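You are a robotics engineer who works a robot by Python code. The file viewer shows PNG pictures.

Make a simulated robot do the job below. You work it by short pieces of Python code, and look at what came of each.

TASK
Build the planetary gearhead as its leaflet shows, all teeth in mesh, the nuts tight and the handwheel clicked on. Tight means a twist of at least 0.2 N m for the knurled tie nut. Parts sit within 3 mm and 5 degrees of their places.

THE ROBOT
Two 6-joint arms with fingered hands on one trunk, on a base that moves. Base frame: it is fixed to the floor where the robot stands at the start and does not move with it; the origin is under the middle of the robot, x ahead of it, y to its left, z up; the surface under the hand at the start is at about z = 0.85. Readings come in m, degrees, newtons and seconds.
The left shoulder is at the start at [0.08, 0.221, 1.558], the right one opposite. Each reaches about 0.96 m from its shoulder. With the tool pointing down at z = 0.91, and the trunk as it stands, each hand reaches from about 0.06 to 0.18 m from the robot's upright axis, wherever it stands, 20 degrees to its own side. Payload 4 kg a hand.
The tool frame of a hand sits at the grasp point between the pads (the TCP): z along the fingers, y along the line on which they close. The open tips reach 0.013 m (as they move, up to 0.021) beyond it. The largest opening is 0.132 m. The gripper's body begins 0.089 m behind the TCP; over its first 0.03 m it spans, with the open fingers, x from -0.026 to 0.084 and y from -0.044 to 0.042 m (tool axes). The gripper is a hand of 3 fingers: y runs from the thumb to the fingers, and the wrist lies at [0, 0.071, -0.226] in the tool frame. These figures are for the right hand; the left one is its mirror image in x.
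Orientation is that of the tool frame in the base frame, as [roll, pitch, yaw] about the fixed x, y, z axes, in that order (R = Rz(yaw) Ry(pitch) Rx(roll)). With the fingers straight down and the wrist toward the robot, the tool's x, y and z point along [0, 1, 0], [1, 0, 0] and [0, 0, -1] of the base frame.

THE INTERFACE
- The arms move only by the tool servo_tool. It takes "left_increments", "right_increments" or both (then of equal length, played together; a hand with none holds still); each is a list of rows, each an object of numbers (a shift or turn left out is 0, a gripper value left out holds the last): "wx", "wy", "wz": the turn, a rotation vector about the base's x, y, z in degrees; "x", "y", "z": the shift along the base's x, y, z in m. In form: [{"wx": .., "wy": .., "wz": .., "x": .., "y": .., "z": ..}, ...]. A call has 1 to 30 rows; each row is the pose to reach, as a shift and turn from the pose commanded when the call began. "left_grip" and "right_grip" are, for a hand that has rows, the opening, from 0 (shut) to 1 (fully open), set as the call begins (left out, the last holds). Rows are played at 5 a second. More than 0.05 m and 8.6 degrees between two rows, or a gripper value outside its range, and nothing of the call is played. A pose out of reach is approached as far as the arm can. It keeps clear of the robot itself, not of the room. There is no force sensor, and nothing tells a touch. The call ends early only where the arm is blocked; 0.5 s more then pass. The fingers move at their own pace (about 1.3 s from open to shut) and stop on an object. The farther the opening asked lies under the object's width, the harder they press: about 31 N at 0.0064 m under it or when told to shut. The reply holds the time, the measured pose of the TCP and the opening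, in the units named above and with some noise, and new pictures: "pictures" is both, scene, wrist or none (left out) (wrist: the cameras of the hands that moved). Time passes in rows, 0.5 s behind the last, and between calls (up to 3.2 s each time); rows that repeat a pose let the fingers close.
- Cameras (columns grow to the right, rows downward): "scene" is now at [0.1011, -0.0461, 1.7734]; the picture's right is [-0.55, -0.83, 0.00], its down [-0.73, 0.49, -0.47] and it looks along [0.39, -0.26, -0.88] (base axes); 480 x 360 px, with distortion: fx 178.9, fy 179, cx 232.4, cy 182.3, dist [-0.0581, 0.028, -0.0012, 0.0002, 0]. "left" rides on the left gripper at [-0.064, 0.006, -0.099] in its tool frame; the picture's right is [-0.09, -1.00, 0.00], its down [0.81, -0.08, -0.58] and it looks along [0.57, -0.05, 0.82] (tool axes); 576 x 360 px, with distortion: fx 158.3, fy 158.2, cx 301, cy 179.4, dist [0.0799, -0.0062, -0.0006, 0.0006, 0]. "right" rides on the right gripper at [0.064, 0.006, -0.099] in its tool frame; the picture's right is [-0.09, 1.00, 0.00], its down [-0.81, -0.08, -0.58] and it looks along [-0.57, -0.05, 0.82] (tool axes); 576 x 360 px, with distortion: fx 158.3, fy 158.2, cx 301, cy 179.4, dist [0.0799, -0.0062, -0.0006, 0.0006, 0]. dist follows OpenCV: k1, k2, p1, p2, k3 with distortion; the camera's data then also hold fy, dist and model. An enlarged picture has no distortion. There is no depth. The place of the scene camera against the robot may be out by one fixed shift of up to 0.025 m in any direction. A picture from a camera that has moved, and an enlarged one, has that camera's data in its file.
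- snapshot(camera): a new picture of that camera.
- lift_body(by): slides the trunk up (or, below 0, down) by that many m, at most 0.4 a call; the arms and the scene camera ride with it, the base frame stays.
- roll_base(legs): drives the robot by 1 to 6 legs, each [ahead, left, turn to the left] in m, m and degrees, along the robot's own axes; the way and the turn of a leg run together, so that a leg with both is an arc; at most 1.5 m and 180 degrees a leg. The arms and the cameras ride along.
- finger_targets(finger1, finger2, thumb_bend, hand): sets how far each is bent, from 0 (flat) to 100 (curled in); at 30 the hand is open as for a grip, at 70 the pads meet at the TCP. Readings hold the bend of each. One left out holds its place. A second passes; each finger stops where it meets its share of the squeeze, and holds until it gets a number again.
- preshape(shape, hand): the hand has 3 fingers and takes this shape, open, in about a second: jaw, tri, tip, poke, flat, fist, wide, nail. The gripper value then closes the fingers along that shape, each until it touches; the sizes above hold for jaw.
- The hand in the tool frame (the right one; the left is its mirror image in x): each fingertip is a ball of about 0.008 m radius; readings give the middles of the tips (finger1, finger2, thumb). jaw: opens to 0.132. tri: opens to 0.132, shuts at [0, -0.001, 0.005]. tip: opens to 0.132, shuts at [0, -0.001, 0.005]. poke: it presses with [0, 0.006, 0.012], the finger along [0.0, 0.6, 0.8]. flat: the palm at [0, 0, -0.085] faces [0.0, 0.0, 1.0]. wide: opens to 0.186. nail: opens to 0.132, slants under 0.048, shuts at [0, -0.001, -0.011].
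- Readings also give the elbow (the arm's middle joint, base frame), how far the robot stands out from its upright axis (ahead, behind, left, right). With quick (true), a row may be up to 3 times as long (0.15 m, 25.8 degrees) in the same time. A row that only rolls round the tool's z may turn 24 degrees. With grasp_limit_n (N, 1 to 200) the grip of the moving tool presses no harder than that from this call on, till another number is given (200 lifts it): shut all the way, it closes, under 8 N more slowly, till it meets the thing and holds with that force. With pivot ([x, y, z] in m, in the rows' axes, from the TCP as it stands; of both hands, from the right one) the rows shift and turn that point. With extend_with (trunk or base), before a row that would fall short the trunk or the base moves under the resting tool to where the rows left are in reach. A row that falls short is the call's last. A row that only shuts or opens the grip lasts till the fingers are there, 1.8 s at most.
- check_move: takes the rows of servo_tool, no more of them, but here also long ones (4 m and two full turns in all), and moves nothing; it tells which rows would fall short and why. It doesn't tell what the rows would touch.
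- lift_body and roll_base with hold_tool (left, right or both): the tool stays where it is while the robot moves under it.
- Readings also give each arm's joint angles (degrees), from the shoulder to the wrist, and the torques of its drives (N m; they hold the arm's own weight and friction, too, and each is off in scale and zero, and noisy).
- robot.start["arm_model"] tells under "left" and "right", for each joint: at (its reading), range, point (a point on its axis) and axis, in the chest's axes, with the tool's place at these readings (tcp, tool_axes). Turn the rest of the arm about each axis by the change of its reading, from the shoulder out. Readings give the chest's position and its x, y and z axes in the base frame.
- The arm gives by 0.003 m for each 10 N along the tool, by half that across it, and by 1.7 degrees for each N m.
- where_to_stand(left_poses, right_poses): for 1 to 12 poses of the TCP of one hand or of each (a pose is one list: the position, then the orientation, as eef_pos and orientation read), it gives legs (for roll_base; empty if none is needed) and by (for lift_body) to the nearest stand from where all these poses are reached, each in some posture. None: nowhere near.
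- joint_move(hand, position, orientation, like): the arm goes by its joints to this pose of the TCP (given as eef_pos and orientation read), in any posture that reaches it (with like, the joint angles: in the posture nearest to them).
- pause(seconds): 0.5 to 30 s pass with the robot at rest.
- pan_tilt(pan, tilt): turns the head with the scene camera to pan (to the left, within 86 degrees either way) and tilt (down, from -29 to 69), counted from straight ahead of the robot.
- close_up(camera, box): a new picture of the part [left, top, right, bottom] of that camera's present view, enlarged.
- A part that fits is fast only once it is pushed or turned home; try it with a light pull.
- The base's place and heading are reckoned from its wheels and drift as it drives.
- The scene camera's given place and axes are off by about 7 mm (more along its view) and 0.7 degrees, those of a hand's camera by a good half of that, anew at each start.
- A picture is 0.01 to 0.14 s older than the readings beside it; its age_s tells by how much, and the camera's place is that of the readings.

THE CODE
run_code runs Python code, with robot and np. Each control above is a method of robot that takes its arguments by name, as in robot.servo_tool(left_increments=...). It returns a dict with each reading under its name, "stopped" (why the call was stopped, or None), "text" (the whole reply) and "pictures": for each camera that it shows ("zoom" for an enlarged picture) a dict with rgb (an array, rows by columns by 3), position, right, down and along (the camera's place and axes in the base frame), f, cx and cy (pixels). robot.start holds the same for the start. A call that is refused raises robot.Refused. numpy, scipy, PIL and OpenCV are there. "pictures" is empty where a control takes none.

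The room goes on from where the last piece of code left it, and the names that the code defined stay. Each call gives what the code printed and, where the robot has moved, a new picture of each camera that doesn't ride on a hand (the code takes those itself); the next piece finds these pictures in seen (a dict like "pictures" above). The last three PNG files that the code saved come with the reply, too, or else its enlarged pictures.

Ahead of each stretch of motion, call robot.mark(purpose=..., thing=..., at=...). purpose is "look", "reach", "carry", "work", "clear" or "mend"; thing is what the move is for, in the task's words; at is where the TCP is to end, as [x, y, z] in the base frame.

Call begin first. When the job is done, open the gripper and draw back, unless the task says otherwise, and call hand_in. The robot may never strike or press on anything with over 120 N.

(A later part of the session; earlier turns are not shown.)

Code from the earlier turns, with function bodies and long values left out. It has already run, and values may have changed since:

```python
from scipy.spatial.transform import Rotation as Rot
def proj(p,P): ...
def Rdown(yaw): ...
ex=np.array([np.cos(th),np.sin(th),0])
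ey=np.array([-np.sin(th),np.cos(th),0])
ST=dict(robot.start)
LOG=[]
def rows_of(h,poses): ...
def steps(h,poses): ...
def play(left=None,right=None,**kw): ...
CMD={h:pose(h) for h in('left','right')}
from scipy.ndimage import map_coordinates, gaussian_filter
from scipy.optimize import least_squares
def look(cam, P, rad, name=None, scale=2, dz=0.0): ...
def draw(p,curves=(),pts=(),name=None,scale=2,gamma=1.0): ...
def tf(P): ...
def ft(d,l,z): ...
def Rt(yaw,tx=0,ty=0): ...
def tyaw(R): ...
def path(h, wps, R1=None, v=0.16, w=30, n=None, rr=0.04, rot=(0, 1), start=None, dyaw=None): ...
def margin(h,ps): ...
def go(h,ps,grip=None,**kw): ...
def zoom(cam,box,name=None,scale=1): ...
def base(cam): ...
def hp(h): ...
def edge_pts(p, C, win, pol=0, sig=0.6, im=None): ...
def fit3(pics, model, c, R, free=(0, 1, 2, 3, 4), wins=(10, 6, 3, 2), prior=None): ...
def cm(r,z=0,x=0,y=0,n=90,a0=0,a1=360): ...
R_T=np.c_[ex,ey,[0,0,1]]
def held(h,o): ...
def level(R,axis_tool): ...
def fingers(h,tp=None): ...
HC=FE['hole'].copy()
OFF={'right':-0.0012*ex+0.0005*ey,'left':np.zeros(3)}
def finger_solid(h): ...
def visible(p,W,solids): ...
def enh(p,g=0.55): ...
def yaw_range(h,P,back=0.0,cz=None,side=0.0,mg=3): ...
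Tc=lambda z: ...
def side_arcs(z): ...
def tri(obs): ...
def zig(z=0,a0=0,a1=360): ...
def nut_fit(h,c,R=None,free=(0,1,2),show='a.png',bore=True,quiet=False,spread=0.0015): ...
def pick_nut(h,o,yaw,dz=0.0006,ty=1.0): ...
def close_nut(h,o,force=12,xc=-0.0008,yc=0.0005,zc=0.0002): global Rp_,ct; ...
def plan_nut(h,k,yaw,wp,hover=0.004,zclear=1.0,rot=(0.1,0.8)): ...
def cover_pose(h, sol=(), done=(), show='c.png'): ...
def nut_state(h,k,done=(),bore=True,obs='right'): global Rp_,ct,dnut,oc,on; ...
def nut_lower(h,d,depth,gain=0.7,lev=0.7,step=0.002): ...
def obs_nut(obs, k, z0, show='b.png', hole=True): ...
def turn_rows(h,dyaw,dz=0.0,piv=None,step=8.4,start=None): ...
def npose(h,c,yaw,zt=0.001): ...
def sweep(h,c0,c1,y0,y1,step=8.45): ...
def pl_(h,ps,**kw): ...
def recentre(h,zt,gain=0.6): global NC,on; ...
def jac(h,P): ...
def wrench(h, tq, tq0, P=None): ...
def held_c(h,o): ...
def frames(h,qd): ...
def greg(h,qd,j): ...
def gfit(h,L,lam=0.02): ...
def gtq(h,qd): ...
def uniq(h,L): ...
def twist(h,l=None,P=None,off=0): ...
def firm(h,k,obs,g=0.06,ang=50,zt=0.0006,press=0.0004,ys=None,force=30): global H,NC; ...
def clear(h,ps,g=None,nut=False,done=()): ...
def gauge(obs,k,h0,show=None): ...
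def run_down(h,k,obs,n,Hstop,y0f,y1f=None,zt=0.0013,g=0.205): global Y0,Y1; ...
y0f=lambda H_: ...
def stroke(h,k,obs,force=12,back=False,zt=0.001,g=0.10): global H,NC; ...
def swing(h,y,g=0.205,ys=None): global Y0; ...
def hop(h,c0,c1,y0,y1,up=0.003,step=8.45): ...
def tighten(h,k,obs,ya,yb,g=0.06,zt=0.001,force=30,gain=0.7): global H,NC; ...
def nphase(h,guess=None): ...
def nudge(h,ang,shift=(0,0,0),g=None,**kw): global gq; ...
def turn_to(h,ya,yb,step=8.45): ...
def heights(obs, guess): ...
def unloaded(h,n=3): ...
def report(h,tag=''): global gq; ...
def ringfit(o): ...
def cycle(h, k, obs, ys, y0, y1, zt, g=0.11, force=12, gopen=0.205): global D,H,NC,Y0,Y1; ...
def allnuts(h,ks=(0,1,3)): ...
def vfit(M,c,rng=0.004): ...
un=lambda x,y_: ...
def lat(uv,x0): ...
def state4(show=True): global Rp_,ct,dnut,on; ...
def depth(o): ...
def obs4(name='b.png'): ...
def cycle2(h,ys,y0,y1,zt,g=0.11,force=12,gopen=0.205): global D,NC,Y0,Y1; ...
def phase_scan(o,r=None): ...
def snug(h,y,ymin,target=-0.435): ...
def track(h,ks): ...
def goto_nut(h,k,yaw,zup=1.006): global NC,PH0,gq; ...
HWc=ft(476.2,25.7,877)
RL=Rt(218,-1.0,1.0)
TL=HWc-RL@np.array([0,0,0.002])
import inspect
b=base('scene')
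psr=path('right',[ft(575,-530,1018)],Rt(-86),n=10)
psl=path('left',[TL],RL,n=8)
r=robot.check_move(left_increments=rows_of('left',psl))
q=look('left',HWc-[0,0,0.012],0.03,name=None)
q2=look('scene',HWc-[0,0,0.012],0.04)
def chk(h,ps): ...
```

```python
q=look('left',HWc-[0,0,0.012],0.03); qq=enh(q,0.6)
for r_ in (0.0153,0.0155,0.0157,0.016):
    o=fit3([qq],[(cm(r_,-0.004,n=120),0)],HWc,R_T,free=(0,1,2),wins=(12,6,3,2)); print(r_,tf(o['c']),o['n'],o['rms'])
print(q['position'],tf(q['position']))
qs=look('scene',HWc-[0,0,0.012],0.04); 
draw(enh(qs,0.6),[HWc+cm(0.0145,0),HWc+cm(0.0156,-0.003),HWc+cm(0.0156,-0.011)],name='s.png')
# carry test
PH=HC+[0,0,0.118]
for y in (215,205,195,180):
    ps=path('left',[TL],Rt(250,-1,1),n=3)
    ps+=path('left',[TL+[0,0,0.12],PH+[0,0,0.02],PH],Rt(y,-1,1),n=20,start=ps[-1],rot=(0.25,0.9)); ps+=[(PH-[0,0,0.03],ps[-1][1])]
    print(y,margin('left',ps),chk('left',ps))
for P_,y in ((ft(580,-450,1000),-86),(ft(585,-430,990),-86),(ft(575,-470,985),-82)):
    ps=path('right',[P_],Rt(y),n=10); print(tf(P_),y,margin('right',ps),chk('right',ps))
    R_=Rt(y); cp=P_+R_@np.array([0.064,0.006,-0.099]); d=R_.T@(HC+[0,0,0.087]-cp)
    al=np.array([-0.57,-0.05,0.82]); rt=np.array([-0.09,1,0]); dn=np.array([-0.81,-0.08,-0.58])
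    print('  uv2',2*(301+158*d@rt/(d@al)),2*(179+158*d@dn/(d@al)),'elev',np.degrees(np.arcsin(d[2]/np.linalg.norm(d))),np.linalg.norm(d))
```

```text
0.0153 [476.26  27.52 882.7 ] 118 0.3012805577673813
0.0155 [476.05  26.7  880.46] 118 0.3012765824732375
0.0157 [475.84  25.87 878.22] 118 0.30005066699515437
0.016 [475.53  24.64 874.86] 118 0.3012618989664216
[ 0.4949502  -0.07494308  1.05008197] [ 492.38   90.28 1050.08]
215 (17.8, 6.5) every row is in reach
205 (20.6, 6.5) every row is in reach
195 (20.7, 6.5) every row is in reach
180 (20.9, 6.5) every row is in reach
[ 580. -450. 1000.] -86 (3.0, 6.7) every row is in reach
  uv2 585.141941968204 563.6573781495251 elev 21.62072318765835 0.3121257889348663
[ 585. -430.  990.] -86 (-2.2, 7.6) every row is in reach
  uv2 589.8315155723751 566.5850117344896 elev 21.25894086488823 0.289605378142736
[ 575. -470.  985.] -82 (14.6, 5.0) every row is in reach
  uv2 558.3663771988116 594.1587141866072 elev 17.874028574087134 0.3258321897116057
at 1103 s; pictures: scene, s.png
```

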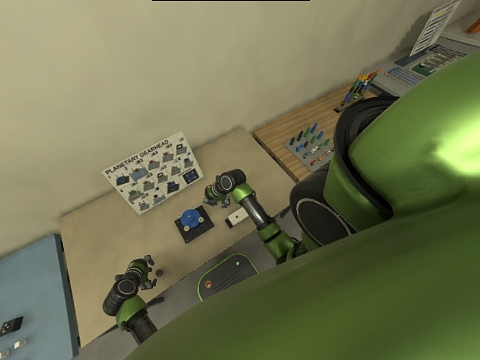

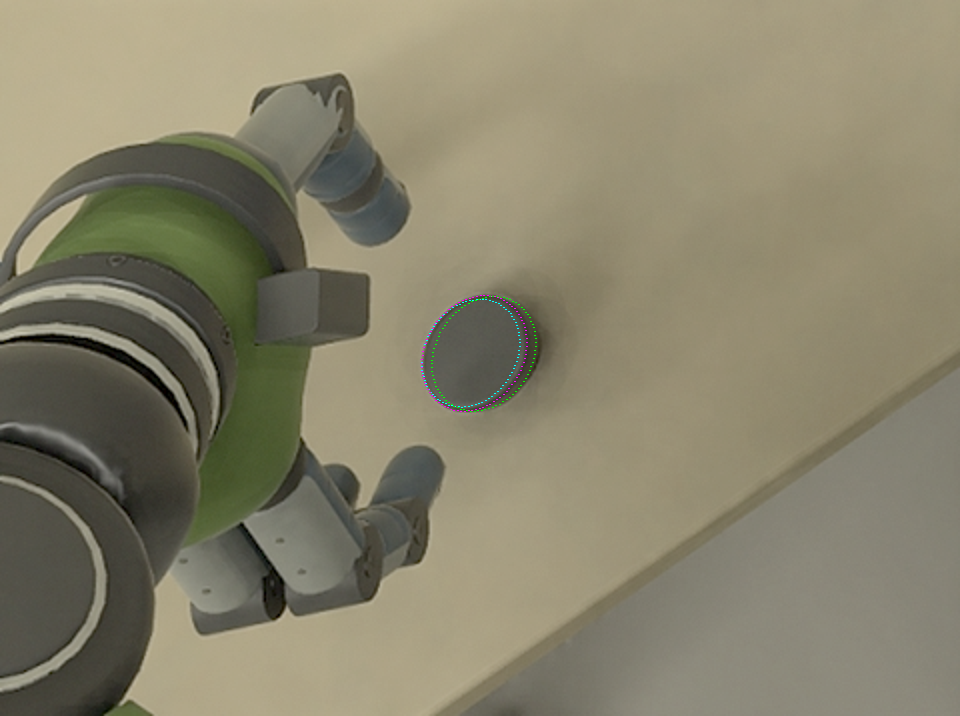

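```python
h='left'
RL=Rt(250,-1,1); TL=ft(475.9,25.7,879.5)-RL@np.array([0,0.0012,0])
robot.mark(purpose='reach',thing='handwheel',at=[float(x) for x in TL])
PR=ft(575,-470,985)
psl=path('left',[TL],RL,n=9); psr=path('right',[PR],Rt(-82),n=9)
print(steps('left',psl),steps('right',psr))
r=play(left=psl,right=psr); print([k for k in r if 'reach' in k])
P,R=hp('left'); print(tf(P),twist('left').round(2))
q=look('left',HWc-[0,0,0.012],0.04); draw(enh(q,0.5),[HWc+cm(0.0145,0),HWc+cm(0.0157,-0.003),HWc+cm(0.0157,-0.011),HWc+cm(0.011,-0.025)],name='l.png')
draw(base('right'),name='r.png',scale=2)
```

```text
(np.float64(0.010875688362239252), np.float64(0.43551330829157237)) (np.float64(0.01601481035712593), np.float64(7.301186709322121))
left t 1105.2 pos [ 0.4596 -0.1306  0.8788] ori [178.7, -1.1, -129.1] err mm [ 0.3  0.8 -0.7] deg [ 0.11  0.3  -0.11] open 0.0526
right t 1105.2 pos [ 0.3923 -0.6326  0.9877] ori [180.0, 0.4, -100.6] err mm [ 1.6 -1.   2.7] deg [ 0.39 -0.07  0.4 ] open 0.0297
[]
[477.25  25.67 879.44] [ 0.51 -0.75  0.35  0.    0.   -0.07]
at 1105 s; pictures: scene, l.png, r.png
```

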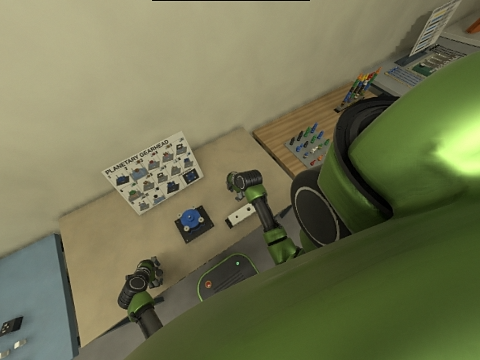

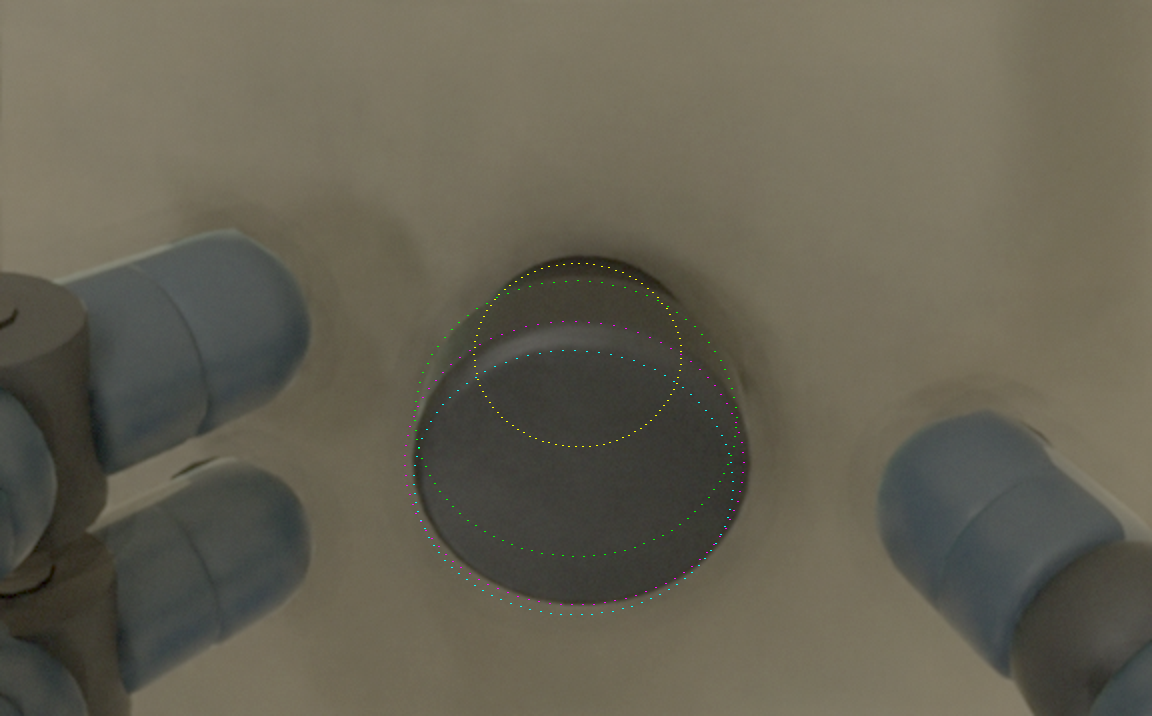

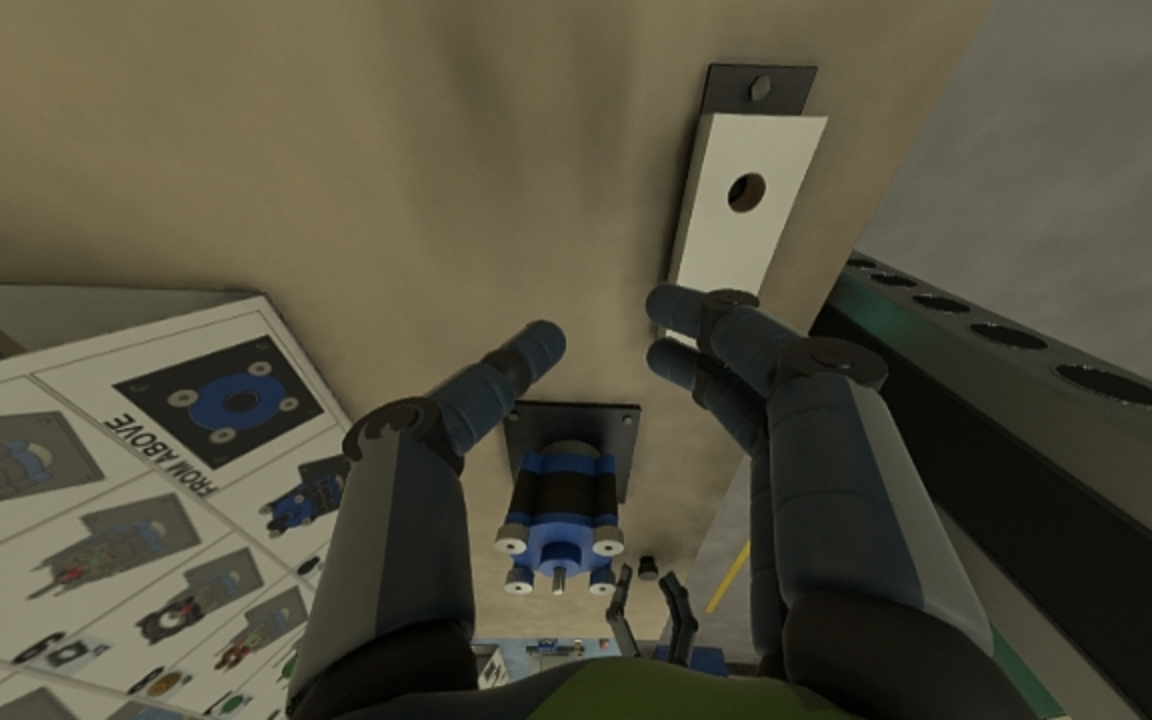

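```python
def fl(im): return im.rotate(180)
qr=look('right',HWc-[0,0,0.012],0.03); 
a=fl(draw(enh(qr,0.6),scale=2)); 
qr2=look('right',HC+[0,0,0.08],0.03); b=fl(draw(enh(qr2,0.6),scale=2))
a.save('a.png'); b.save('b.png')
z=zoom('right',[115,215,190,280]); fl(draw(enh(z,0.7),scale=2)).save('c.png')
print(qr['f'],qr['rgb'].shape,qr2['f'])
```

```text
1301.5 (358, 576, 3) 1302.9
at 1105 s; pictures: a.png, b.png, c.png
```

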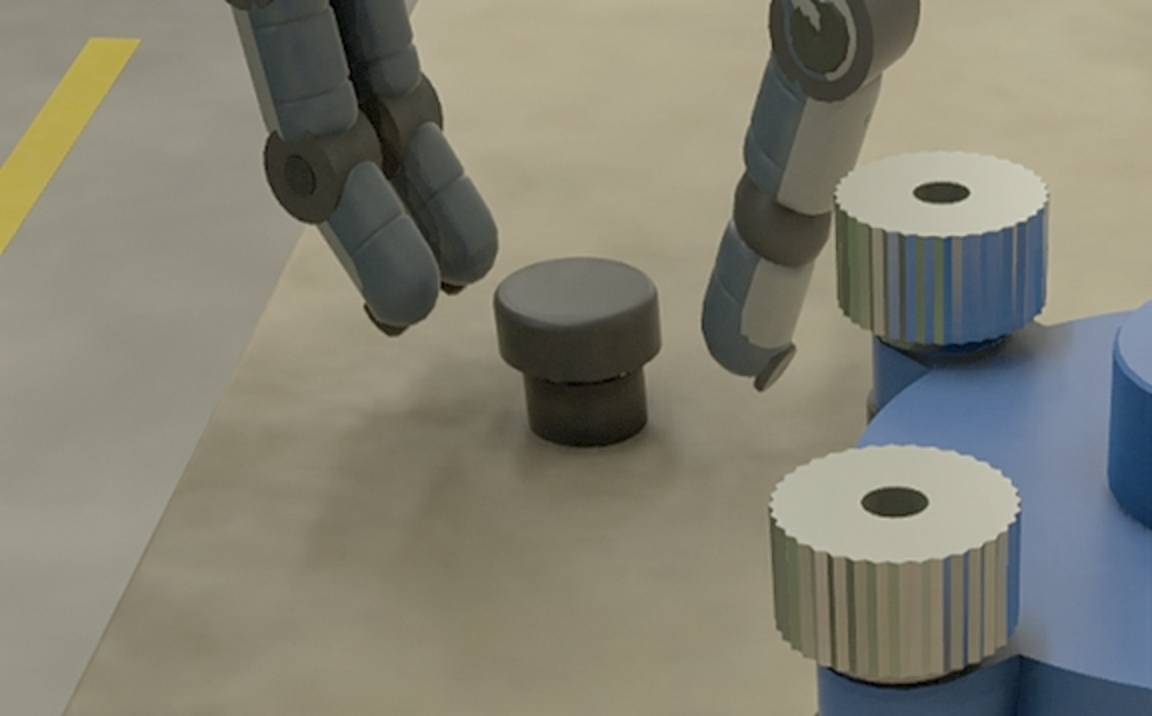

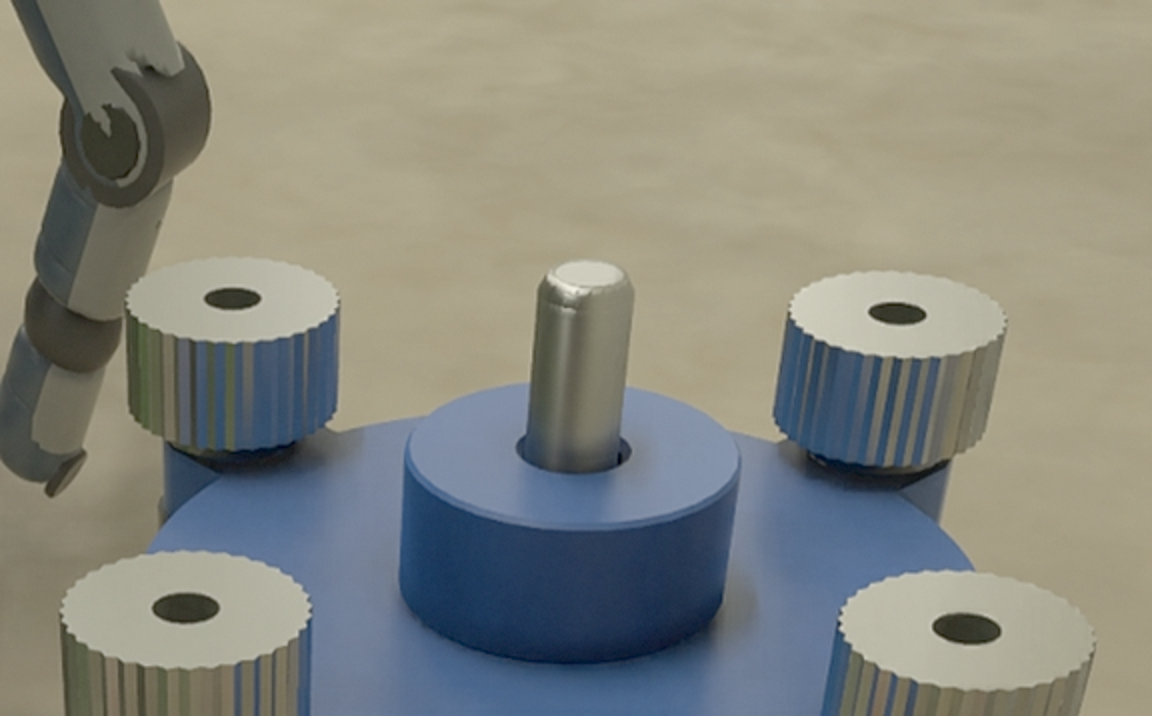

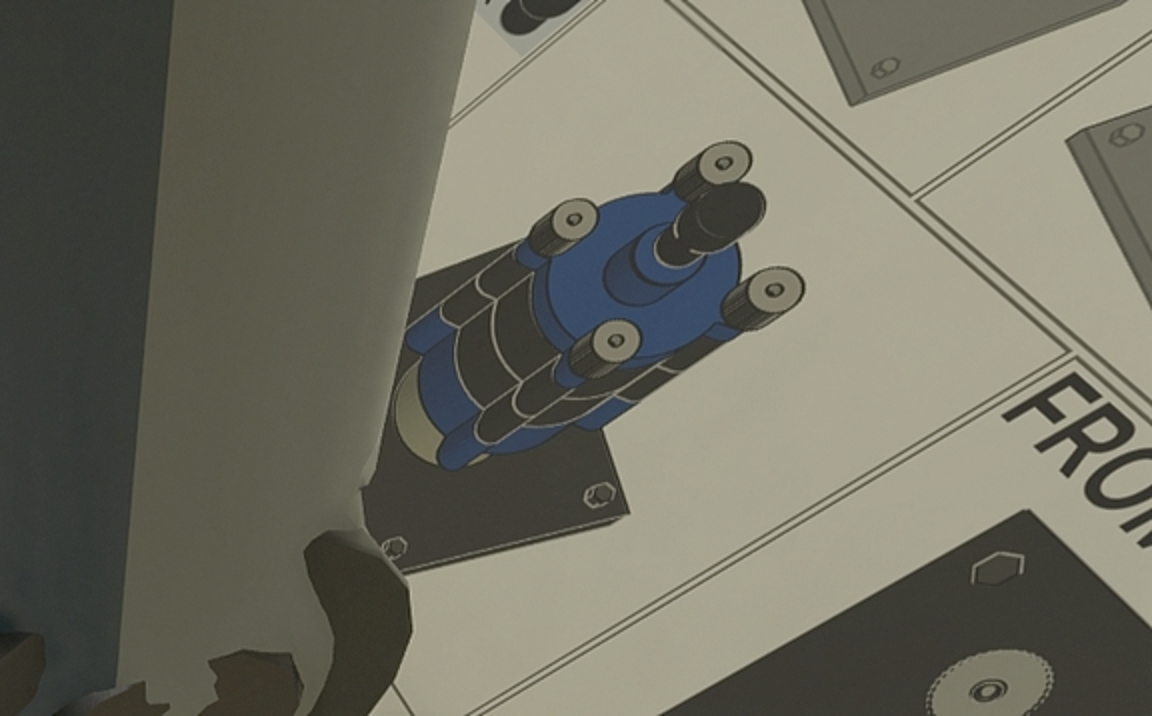

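```python
def hw_prof(rc=0.0157,hc=0.012,fil=0.002,rs=0.0115,H=0.026):
    # (r,z) from the stem's foot (z=0) up
    pr=[(rs-0.0004,0),(rs,0.0004)]+[(rs,z) for z in np.linspace(0.001,H-hc,14)]+[(rc-0.0008,H-hc),(rc,H-hc+0.0008)]+[(rc,z) for z in np.linspace(H-hc+0.0015,H-fil,12)]
    pr+=[(rc-fil+fil*np.cos(a),H-fil+fil*np.sin(a)) for a in np.linspace(0.2,np.pi/2,8)]
    return np.array(pr)
def sil(p,pr,c,R,n=160):
    # points of a body of revolution that make its outline in picture p (part axes), in order
    import cv2
    a=np.linspace(0,2*np.pi,360,endpoint=False); S=4
    M=np.concatenate([np.c_[r*np.cos(a),r*np.sin(a),z+0*a] for r,z in pr]); uv=proj(p,c+M@R.T)
    lo=uv.min(0)-3; U=((uv-lo)*S); im=np.zeros((int(U[:,1].max())+20,int(U[:,0].max())+20),np.uint8)
    U3=U.reshape(len(pr),360,2)
    for i in range(len(pr)-1):
        if abs(pr[i+1][1]-pr[i][1])>1e-9 or True: cv2.fillConvexPoly(im,cv2.convexHull(np.r_[U3[i],U3[i+1]].astype(np.float32)).round().astype(np.int32),1)
    C=max(cv2.findContours(im,cv2.RETR_EXTERNAL,cv2.CHAIN_APPROX_NONE)[0],key=len)[:,0].astype(float)
    from scipy.spatial import cKDTree
    C=C[np.linspace(0,len(C)-1,n,endpoint=False).astype(int)]; d,j=cKDTree(U).query(C); j=j[np.r_[True,np.diff(j)!=0]]
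    return M[j]
def hw_fit(pics,pr,c,R,free=(0,1,2),sols=None,wins=(8,4,2),it=2):
    c=np.array(c,float); R=np.array(R); free=list(free); ims=[gaussian_filter(p['rgb'].astype(float),(.6,.6,0)) for p in pics]
    for w in wins:
        D=[]
        for i,(p,im) in enumerate(zip(pics,ims)):
            M=sil(p,pr,c,R); e,nn,ok=edge_pts(p,c+M@R.T,w,0,im=im)
            if sols: ok&=visible(p,c+M@R.T,sols)
            D.append((p,M[ok],e[ok],nn[ok]))
        def f(x):
            y=np.zeros(6); y[free]=x; R2=Rot.from_rotvec(y[3:]*50).as_matrix()@R
            return np.concatenate([((proj(p,c+y[:3]+M@R2.T)-e)*nn).sum(1) for p,M,e,nn in D])
        x=np.zeros(len(free))
        for fs in (w/2,max(w/8,0.35)): x=least_squares(f,x,loss='cauchy',f_scale=fs,x_scale=1e-3).x
        res=f(x); y=np.zeros(6); y[free]=x; c=c+y[:3]; R=Rot.from_rotvec(y[3:]*50).as_matrix()@R
    inl=np.abs(res)<0.8
    return dict(c=c,R=R,n=int(inl.sum()),N=len(res),rms=float(res[inl].std()),cost=float(np.minimum(res**2,1.5).mean()),curves=[c+M@R.T for p,M,e,nn in D])
qrr=enh(qr,0.6); ql=enh(look('left',HWc-[0,0,0.012],0.04),0.5)
c0=ft(476,25.7,852.1)
# right picture: free across and up (distance held)
best=[]
for H in (0.024,0.025,0.026,0.027):
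  for hc in (0.011,0.012,0.013):
    for rs in (0.0113,0.0117):
        o=hw_fit([qrr],hw_prof(H=H,hc=hc,rs=rs),c0,R_T,free=(0,1,2),wins=(12,5,2)); best.append((o['cost'],H,hc,rs,tf(o['c']),o['n']))
for b_ in sorted(best,key=lambda x:x[0])[:6]: print(b_)
```

```text
(0.08746623402436296, 0.024, 0.013, 0.0117, array([477.27,  24.1 , 851.78]), 143)
(0.0900507248915415, 0.024, 0.011, 0.0117, array([477.26,  24.18, 851.75]), 158)
(0.10987190520730904, 0.024, 0.012, 0.0117, array([477.28,  24.06, 851.79]), 146)
(0.12918507596441853, 0.027, 0.012, 0.0117, array([477.9 ,  20.69, 850.  ]), 106)
(0.16245030538363497, 0.025, 0.011, 0.0117, array([477.71,  21.75, 851.62]), 119)
(0.20423495090817287, 0.026, 0.011, 0.0117, array([477.52,  22.71, 850.28]), 119)
at 1105 s; pictures: 2258_zoom.png
```

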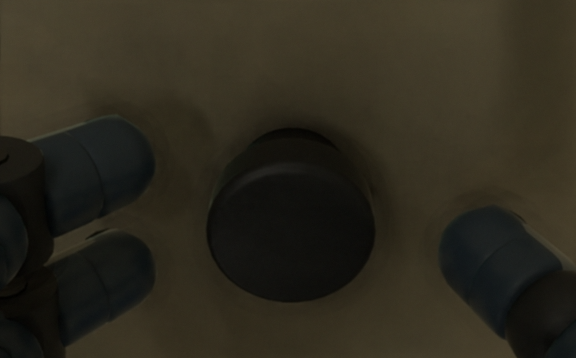

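```python
from scipy.optimize import minimize
def cost(x):
    pr=hw_prof(*(np.array(x)*1e-3))
    o1=hw_fit([qrr],pr,ft(477.3,24.5,851.8),R_T,wins=(4,2)); o2=hw_fit([ql],pr,ft(476,25.7,852.1),R_T,wins=(8,3))
    return o1,o2
out=[]
for rc in (15.7,16.0):
  for hc in (10,11,12):
    for fil in (1.5,2.5):
      for rs in (11.7,12.0):
        for H in (23.5,24,24.5):
            o1,o2=cost([rc,hc,fil,rs,H]); out.append((round(o1['cost']+o2['cost'],3),rc,hc,fil,rs,H,tf(o1['c']).round(1),tf(o2['c']).round(1),o1['n'],o2['n']))
out.sort(key=lambda x:x[0])
for b_ in out[:10]: print(b_)
o1,o2=cost(out[0][1:6]); fl(draw(qrr,o1['curves'])).save('a.png'); draw(ql,o2['curves'],name='b.png')
```

```text
(0.31, 16.0, 11, 2.5, 12.0, 24.5, array([475.5,  33.8, 847.7]), array([476.6,  24.5, 849.4]), 160, 125)
(0.312, 16.0, 11, 1.5, 12.0, 24, array([475.6,  33.1, 848.1]), array([476.5,  24.3, 849. ]), 154, 126)
(0.314, 15.7, 11, 2.5, 11.7, 24, array([477.6,  22.1, 852.7]), array([476.9,  25.9, 852. ]), 159, 122)
(0.335, 16.0, 11, 2.5, 12.0, 24, array([476.3,  29.2, 849.9]), array([476.7,  24.9, 850.3]), 158, 124)
(0.349, 15.7, 11, 1.5, 11.7, 24, array([476.8,  26.6, 850.7]), array([476.8,  25.4, 850.8]), 156, 127)
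(0.353, 16.0, 12, 1.5, 12.0, 24, array([475.6,  33.1, 848.1]), array([476.5,  24.3, 849. ]), 145, 123)
(0.358, 16.0, 12, 2.5, 12.0, 24.5, array([475.4,  34.2, 847.6]), array([476.6,  24.5, 849.3]), 147, 125)
(0.359, 15.7, 11, 1.5, 11.7, 23.5, array([477.8,  21. , 853.2]), array([476.9,  25.7, 851.6]), 152, 123)
(0.369, 15.7, 10, 1.5, 11.7, 23.5, array([478. ,  20.4, 853.4]), array([476.9,  25.8, 851.7]), 155, 120)
(0.369, 15.7, 11, 1.5, 12.0, 23.5, array([477.3,  24. , 852.1]), array([476.8,  25.2, 851. ]), 152, 129)
at 1105 s; pictures: a.png, b.png
```

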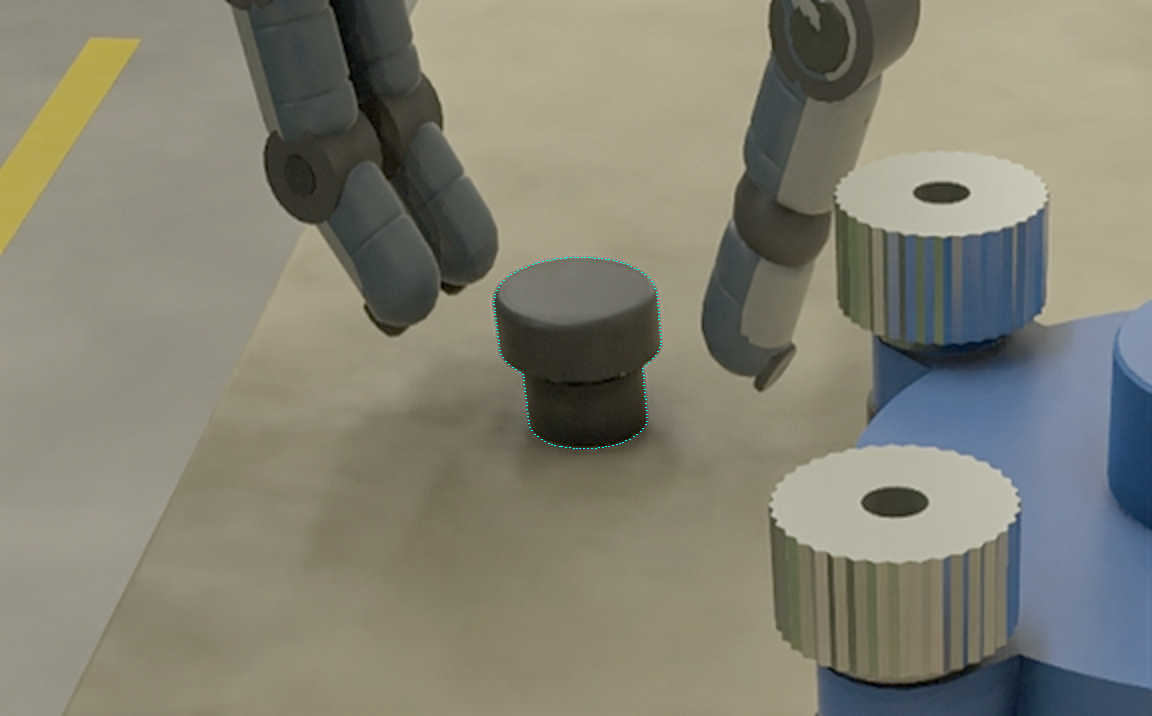

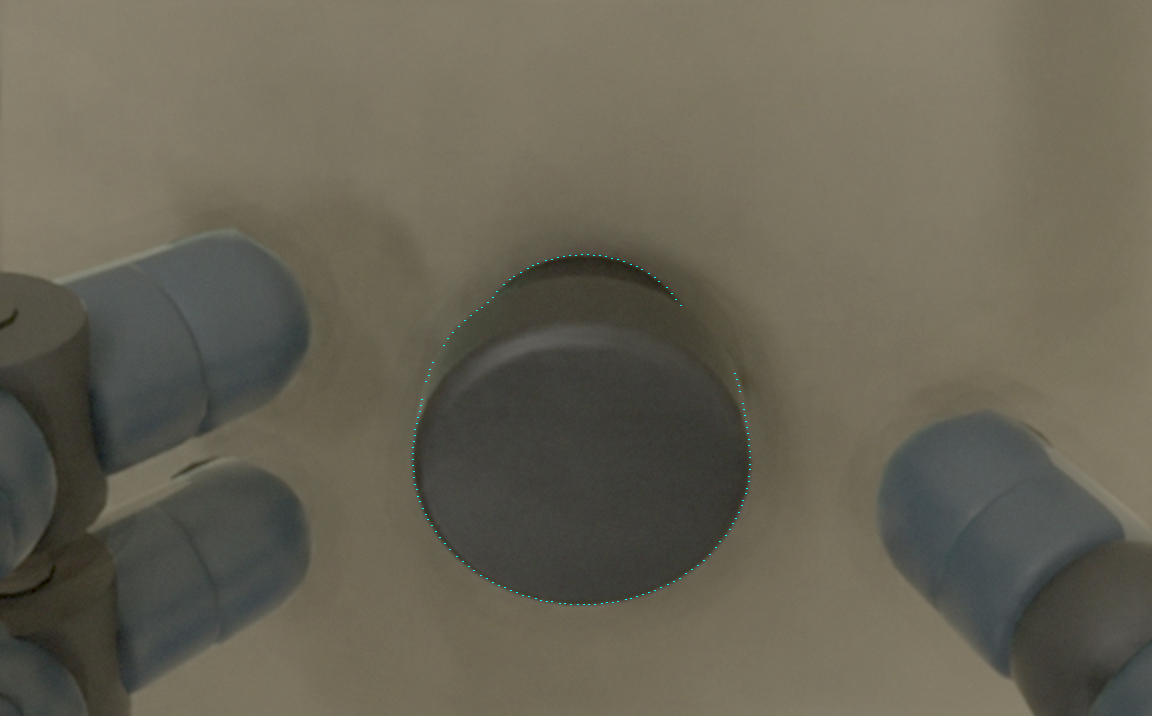

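```python
PRW=hw_prof(0.0157,0.011,0.0022,0.0117,0.024); HWH=0.024
o=hw_fit([ql],PRW,ft(476.9,25.9,852.1),R_T,wins=(6,3,2)); P,R=hp('left'); top=o['c']+[0,0,HWH]; print(tf(top),(R.T@(top-P)*1e3).round(2))
want=np.array([0,0.0010,0.0]); d=top-(P+R@want); print(d*1e3)
robot.mark(purpose='reach',thing='handwheel',at=[float(x) for x in CMD['left'][0]+d])
go('left',path('left',[CMD['left'][0]+d],n=3),grip=0.3)
ql=enh(look('left',HWc-[0,0,0.012],0.04),0.5); o=hw_fit([ql],PRW,o['c'],R_T,wins=(8,3,2),sols=[finger_solid('left')]); P,R=hp('left'); top=o['c']+[0,0,HWH]
print(tf(top),(R.T@(top-P)*1e3).round(2),o['n'],o['N'],ST['left_fingertips'], level(R,np.array([0,0,-1.]))[:,2], R[:,2])
draw(ql,o['curves'],name='b.png')
```

```text
[476.91  25.77 875.64] [-0.05  0.28  3.8 ]
[ 0.48002764 -0.42399081 -3.8198232 ]
rows 3 margin (36.1, 0.6) step [0.002 0.   ]
left t 1106.4 pos [ 0.4584 -0.1314  0.8739] ori [178.7, -1.1, -129.1] err mm [-1.4  0.4 -1.8] deg [ 0.11  0.3  -0.11] open 0.0394
[475.65  25.55 874.48] [-0.73  1.47 -0.13] 118 139 [[-0.0124, 0.0264, 0.0049], [0.0116, 0.0266, 0.0055], [0.0002, -0.0291, 0.0038]] [-9.99217996e-13 -4.27354671e-14 -1.00000000e+00] [-0.02788937 -0.0011928  -0.9996103 ]
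at 1106 s; pictures: scene, b.png
```

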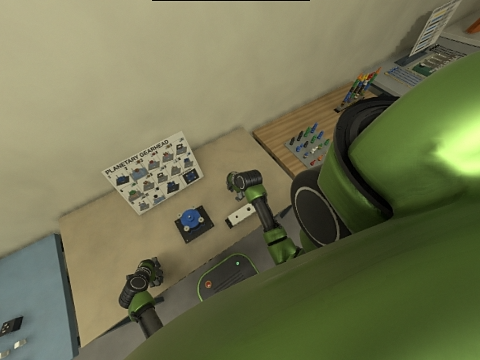

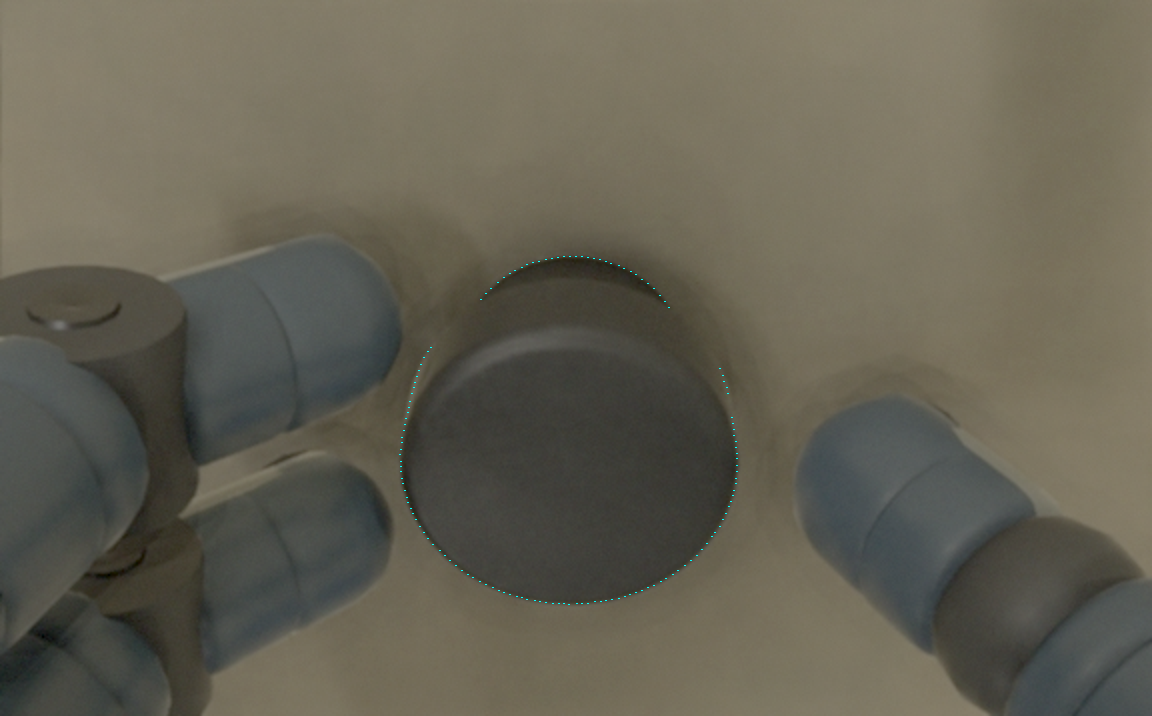

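```python
go('left',[CMD['left']]*3,grip=0.155,grasp_limit_n=31)
def hw_see(c,R0=R_T,free=(0,1,2,3,4),show='b.png',rad=0.04):
    q=enh(look('left',c+[0,0,0.012],rad),0.5); o=hw_fit([q],PRW,c,R0,free=free,wins=(10,5,3,2),sols=[finger_solid('left')]); P,R=hp('left'); top=o['c']+o['R'][:,2]*HWH
    print('foot',tf(o['c']),'top in tool',(R.T@(top-P)*1e3).round(2),'axis',np.degrees(o['R'][:2,2]).round(2),o['n'],o['N'],round(o['rms'],2))
    if show: draw(q,o['curves'],name=show)
    return o
o=hw_see(o['c'],free=(0,1,2)); o5=hw_see(o['c']); print(ST['left_fingertips'],twist('left').round(2))
qr=look('right',HWc-[0,0,0.012],0.03); orr=hw_fit([enh(qr,0.6)],PRW,ft(477,24,852),R_T,free=(0,1,2),wins=(12,5,2),sols=[finger_solid('left')]); fl(draw(enh(qr,0.6),orr['curves'])).save('a.png'); print(tf(orr['c']),orr['n'])
```

```text
rows 3 margin (36.3, 0.4) step [0. 0.]
left t 1107.8 pos [ 0.4584 -0.1313  0.8739] ori [178.7, -1.1, -129.1] err mm [-1.4  0.5 -1.8] deg [ 0.11  0.3  -0.11] open 0.0257
foot [475.83  25.17 851.47] top in tool [-0.33  1.14 -1.12] axis [0. 0.] 70 95 0.39
foot [476.17  25.09 851.01] top in tool [ 0.75  2.06 -0.57] axis [-4.08 -0.16] 86 89 0.24
[[-0.0121, 0.0198, 0.0044], [0.0122, 0.0196, 0.0047], [0.0002, -0.0178, 0.0024]] [-0.55 -0.07  2.36 -0.    0.   -0.01]
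[477.18  23.83 852.74] 85
at 1108 s; pictures: scene, b.png, a.png
```

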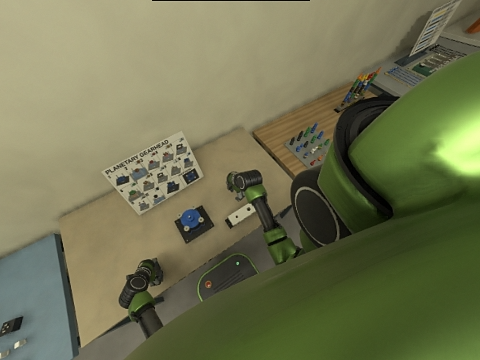

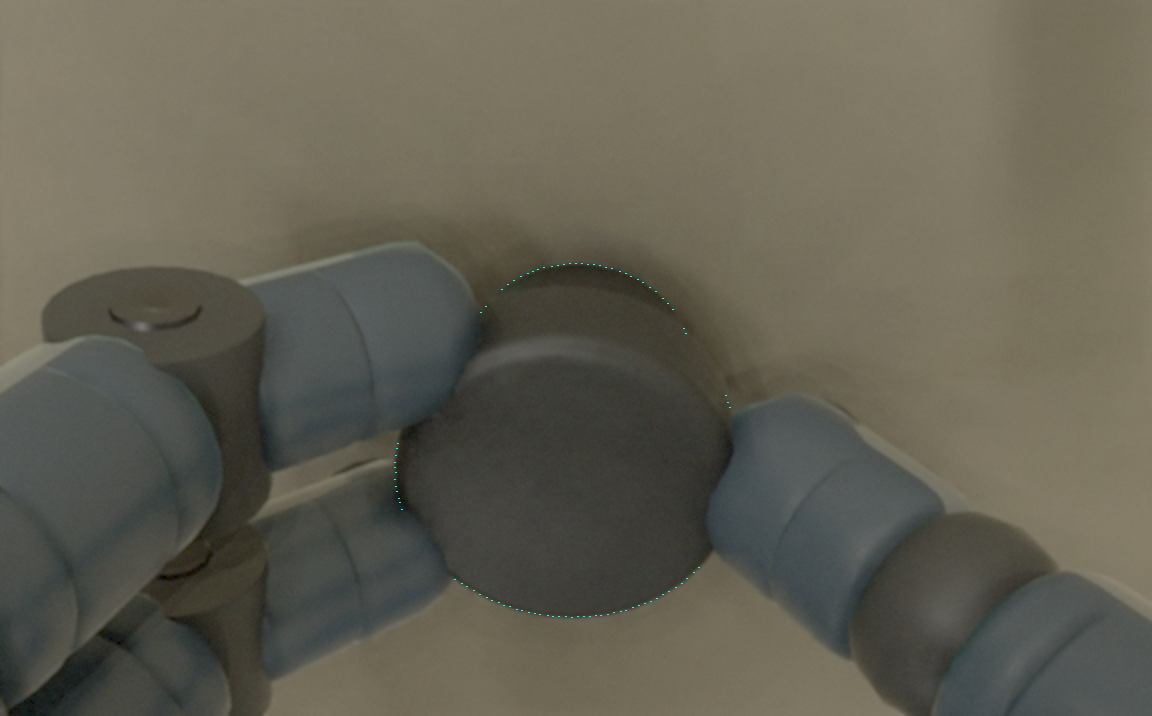

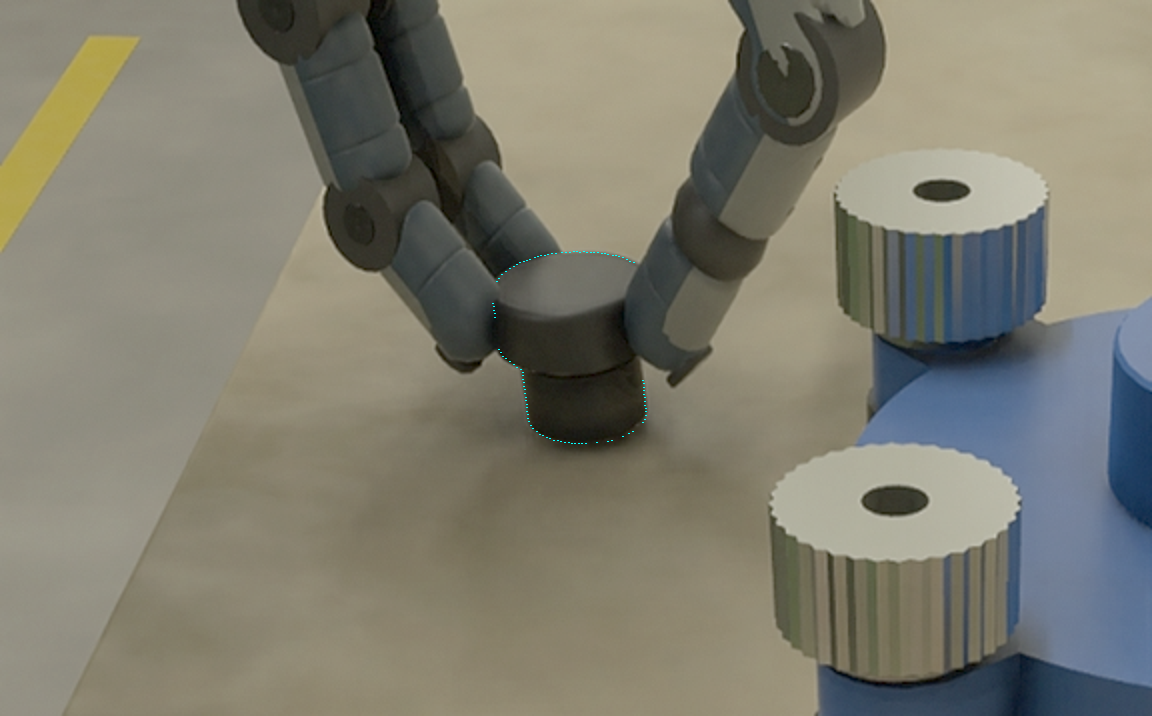

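```python
P,R=hp('left'); ct,Rh=held('left',o5); axT=Rh[:,2]; ax0=R.T@np.array([0,0,1.]); axT=0.5*(axT+ax0); axT/=np.linalg.norm(axT); print(ct*1e3,axT,OFF)
RP=level(Rt(208),axT); SH=HC+OFF['left']-0.001*ey; SH[2]=0.984
TP=SH+[0,0,0.009]-RP@ct
robot.mark(purpose='carry',thing='handwheel',at=[float(x) for x in TP-[0,0,0.025]])
p0=CMD['left'][0]
ps=path('left',[p0+[0,0,0.10]+0.01*ex,0.5*(p0+TP)*[1,1,0]+[0,0,1.04],TP+[0,0,0.025],TP],RP,n=24,rr=0.07,rot=(0.3,0.9))
print(chk('left',ps)); 
print([(np.round(tf(p+R_@ct)-tf(HC)*[1,1,0]).astype(int).tolist()) for p,R_ in ps])
```

```text
[-0.82221823  0.27617641 23.3152732 ] [ 0.04200991  0.04764682 -0.99798043] {'right': array([-0.00097184,  0.00086344,  0.        ]), 'left': array([0., 0., 0.])}
every row is in reach
[[-121, 250, 854], [-120, 250, 859], [-119, 250, 868], [-118, 250, 881], [-116, 250, 897], [-113, 246, 916], [-109, 239, 936], [-103, 228, 953], [-97, 214, 968], [-90, 197, 979], [-83, 180, 989], [-75, 161, 997], [-67, 143, 1004], [-59, 124, 1009], [-50, 105, 1013], [-41, 85, 1016], [-32, 66, 1017], [-23, 47, 1017], [-14, 29, 1015], [-8, 15, 1012], [-3, 5, 1007], [0, 0, 1000], [0, -1, 995], [0, -1, 993]]
at 1108 s; pictures: scene
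```

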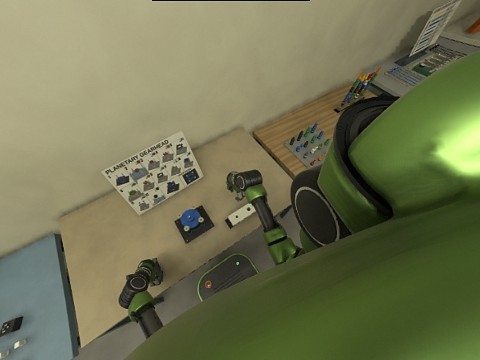

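```python
r=go('left',ps); print([k for k in r if 'reach' in k],ST['left_fingertips'])
P,R=hp('left'); o=hw_see(P+R@ct,R@Rh,rad=0.05)
qr=look('right',SH+[0,0,0.008],0.035); fl(draw(enh(qr,0.6))).save('a.png')
draw(enh(base('left')),name='l.png')
```

```text
rows 24 margin (18.5, 5.6) step [0.021 3.894]
left t 1113.1 pos [ 0.4938 -0.4101  1.0155] ori [177.2, -2.5, -171.0] err mm [ 1.4 -0.6 -0.8] deg [ 0.05  0.1  -0.06] open 0.025
[] [[-0.0116, 0.0189, 0.0052], [0.0119, 0.0187, 0.0048], [-0.0005, -0.019, 0.0028]]
foot [ 600.35 -225.76  992.85] top in tool [-0.37  1.26 -0.62] axis [1.41 0.4 ] 95 97 0.21
at 1113 s; pictures: scene, b.png, a.png, l.png
```

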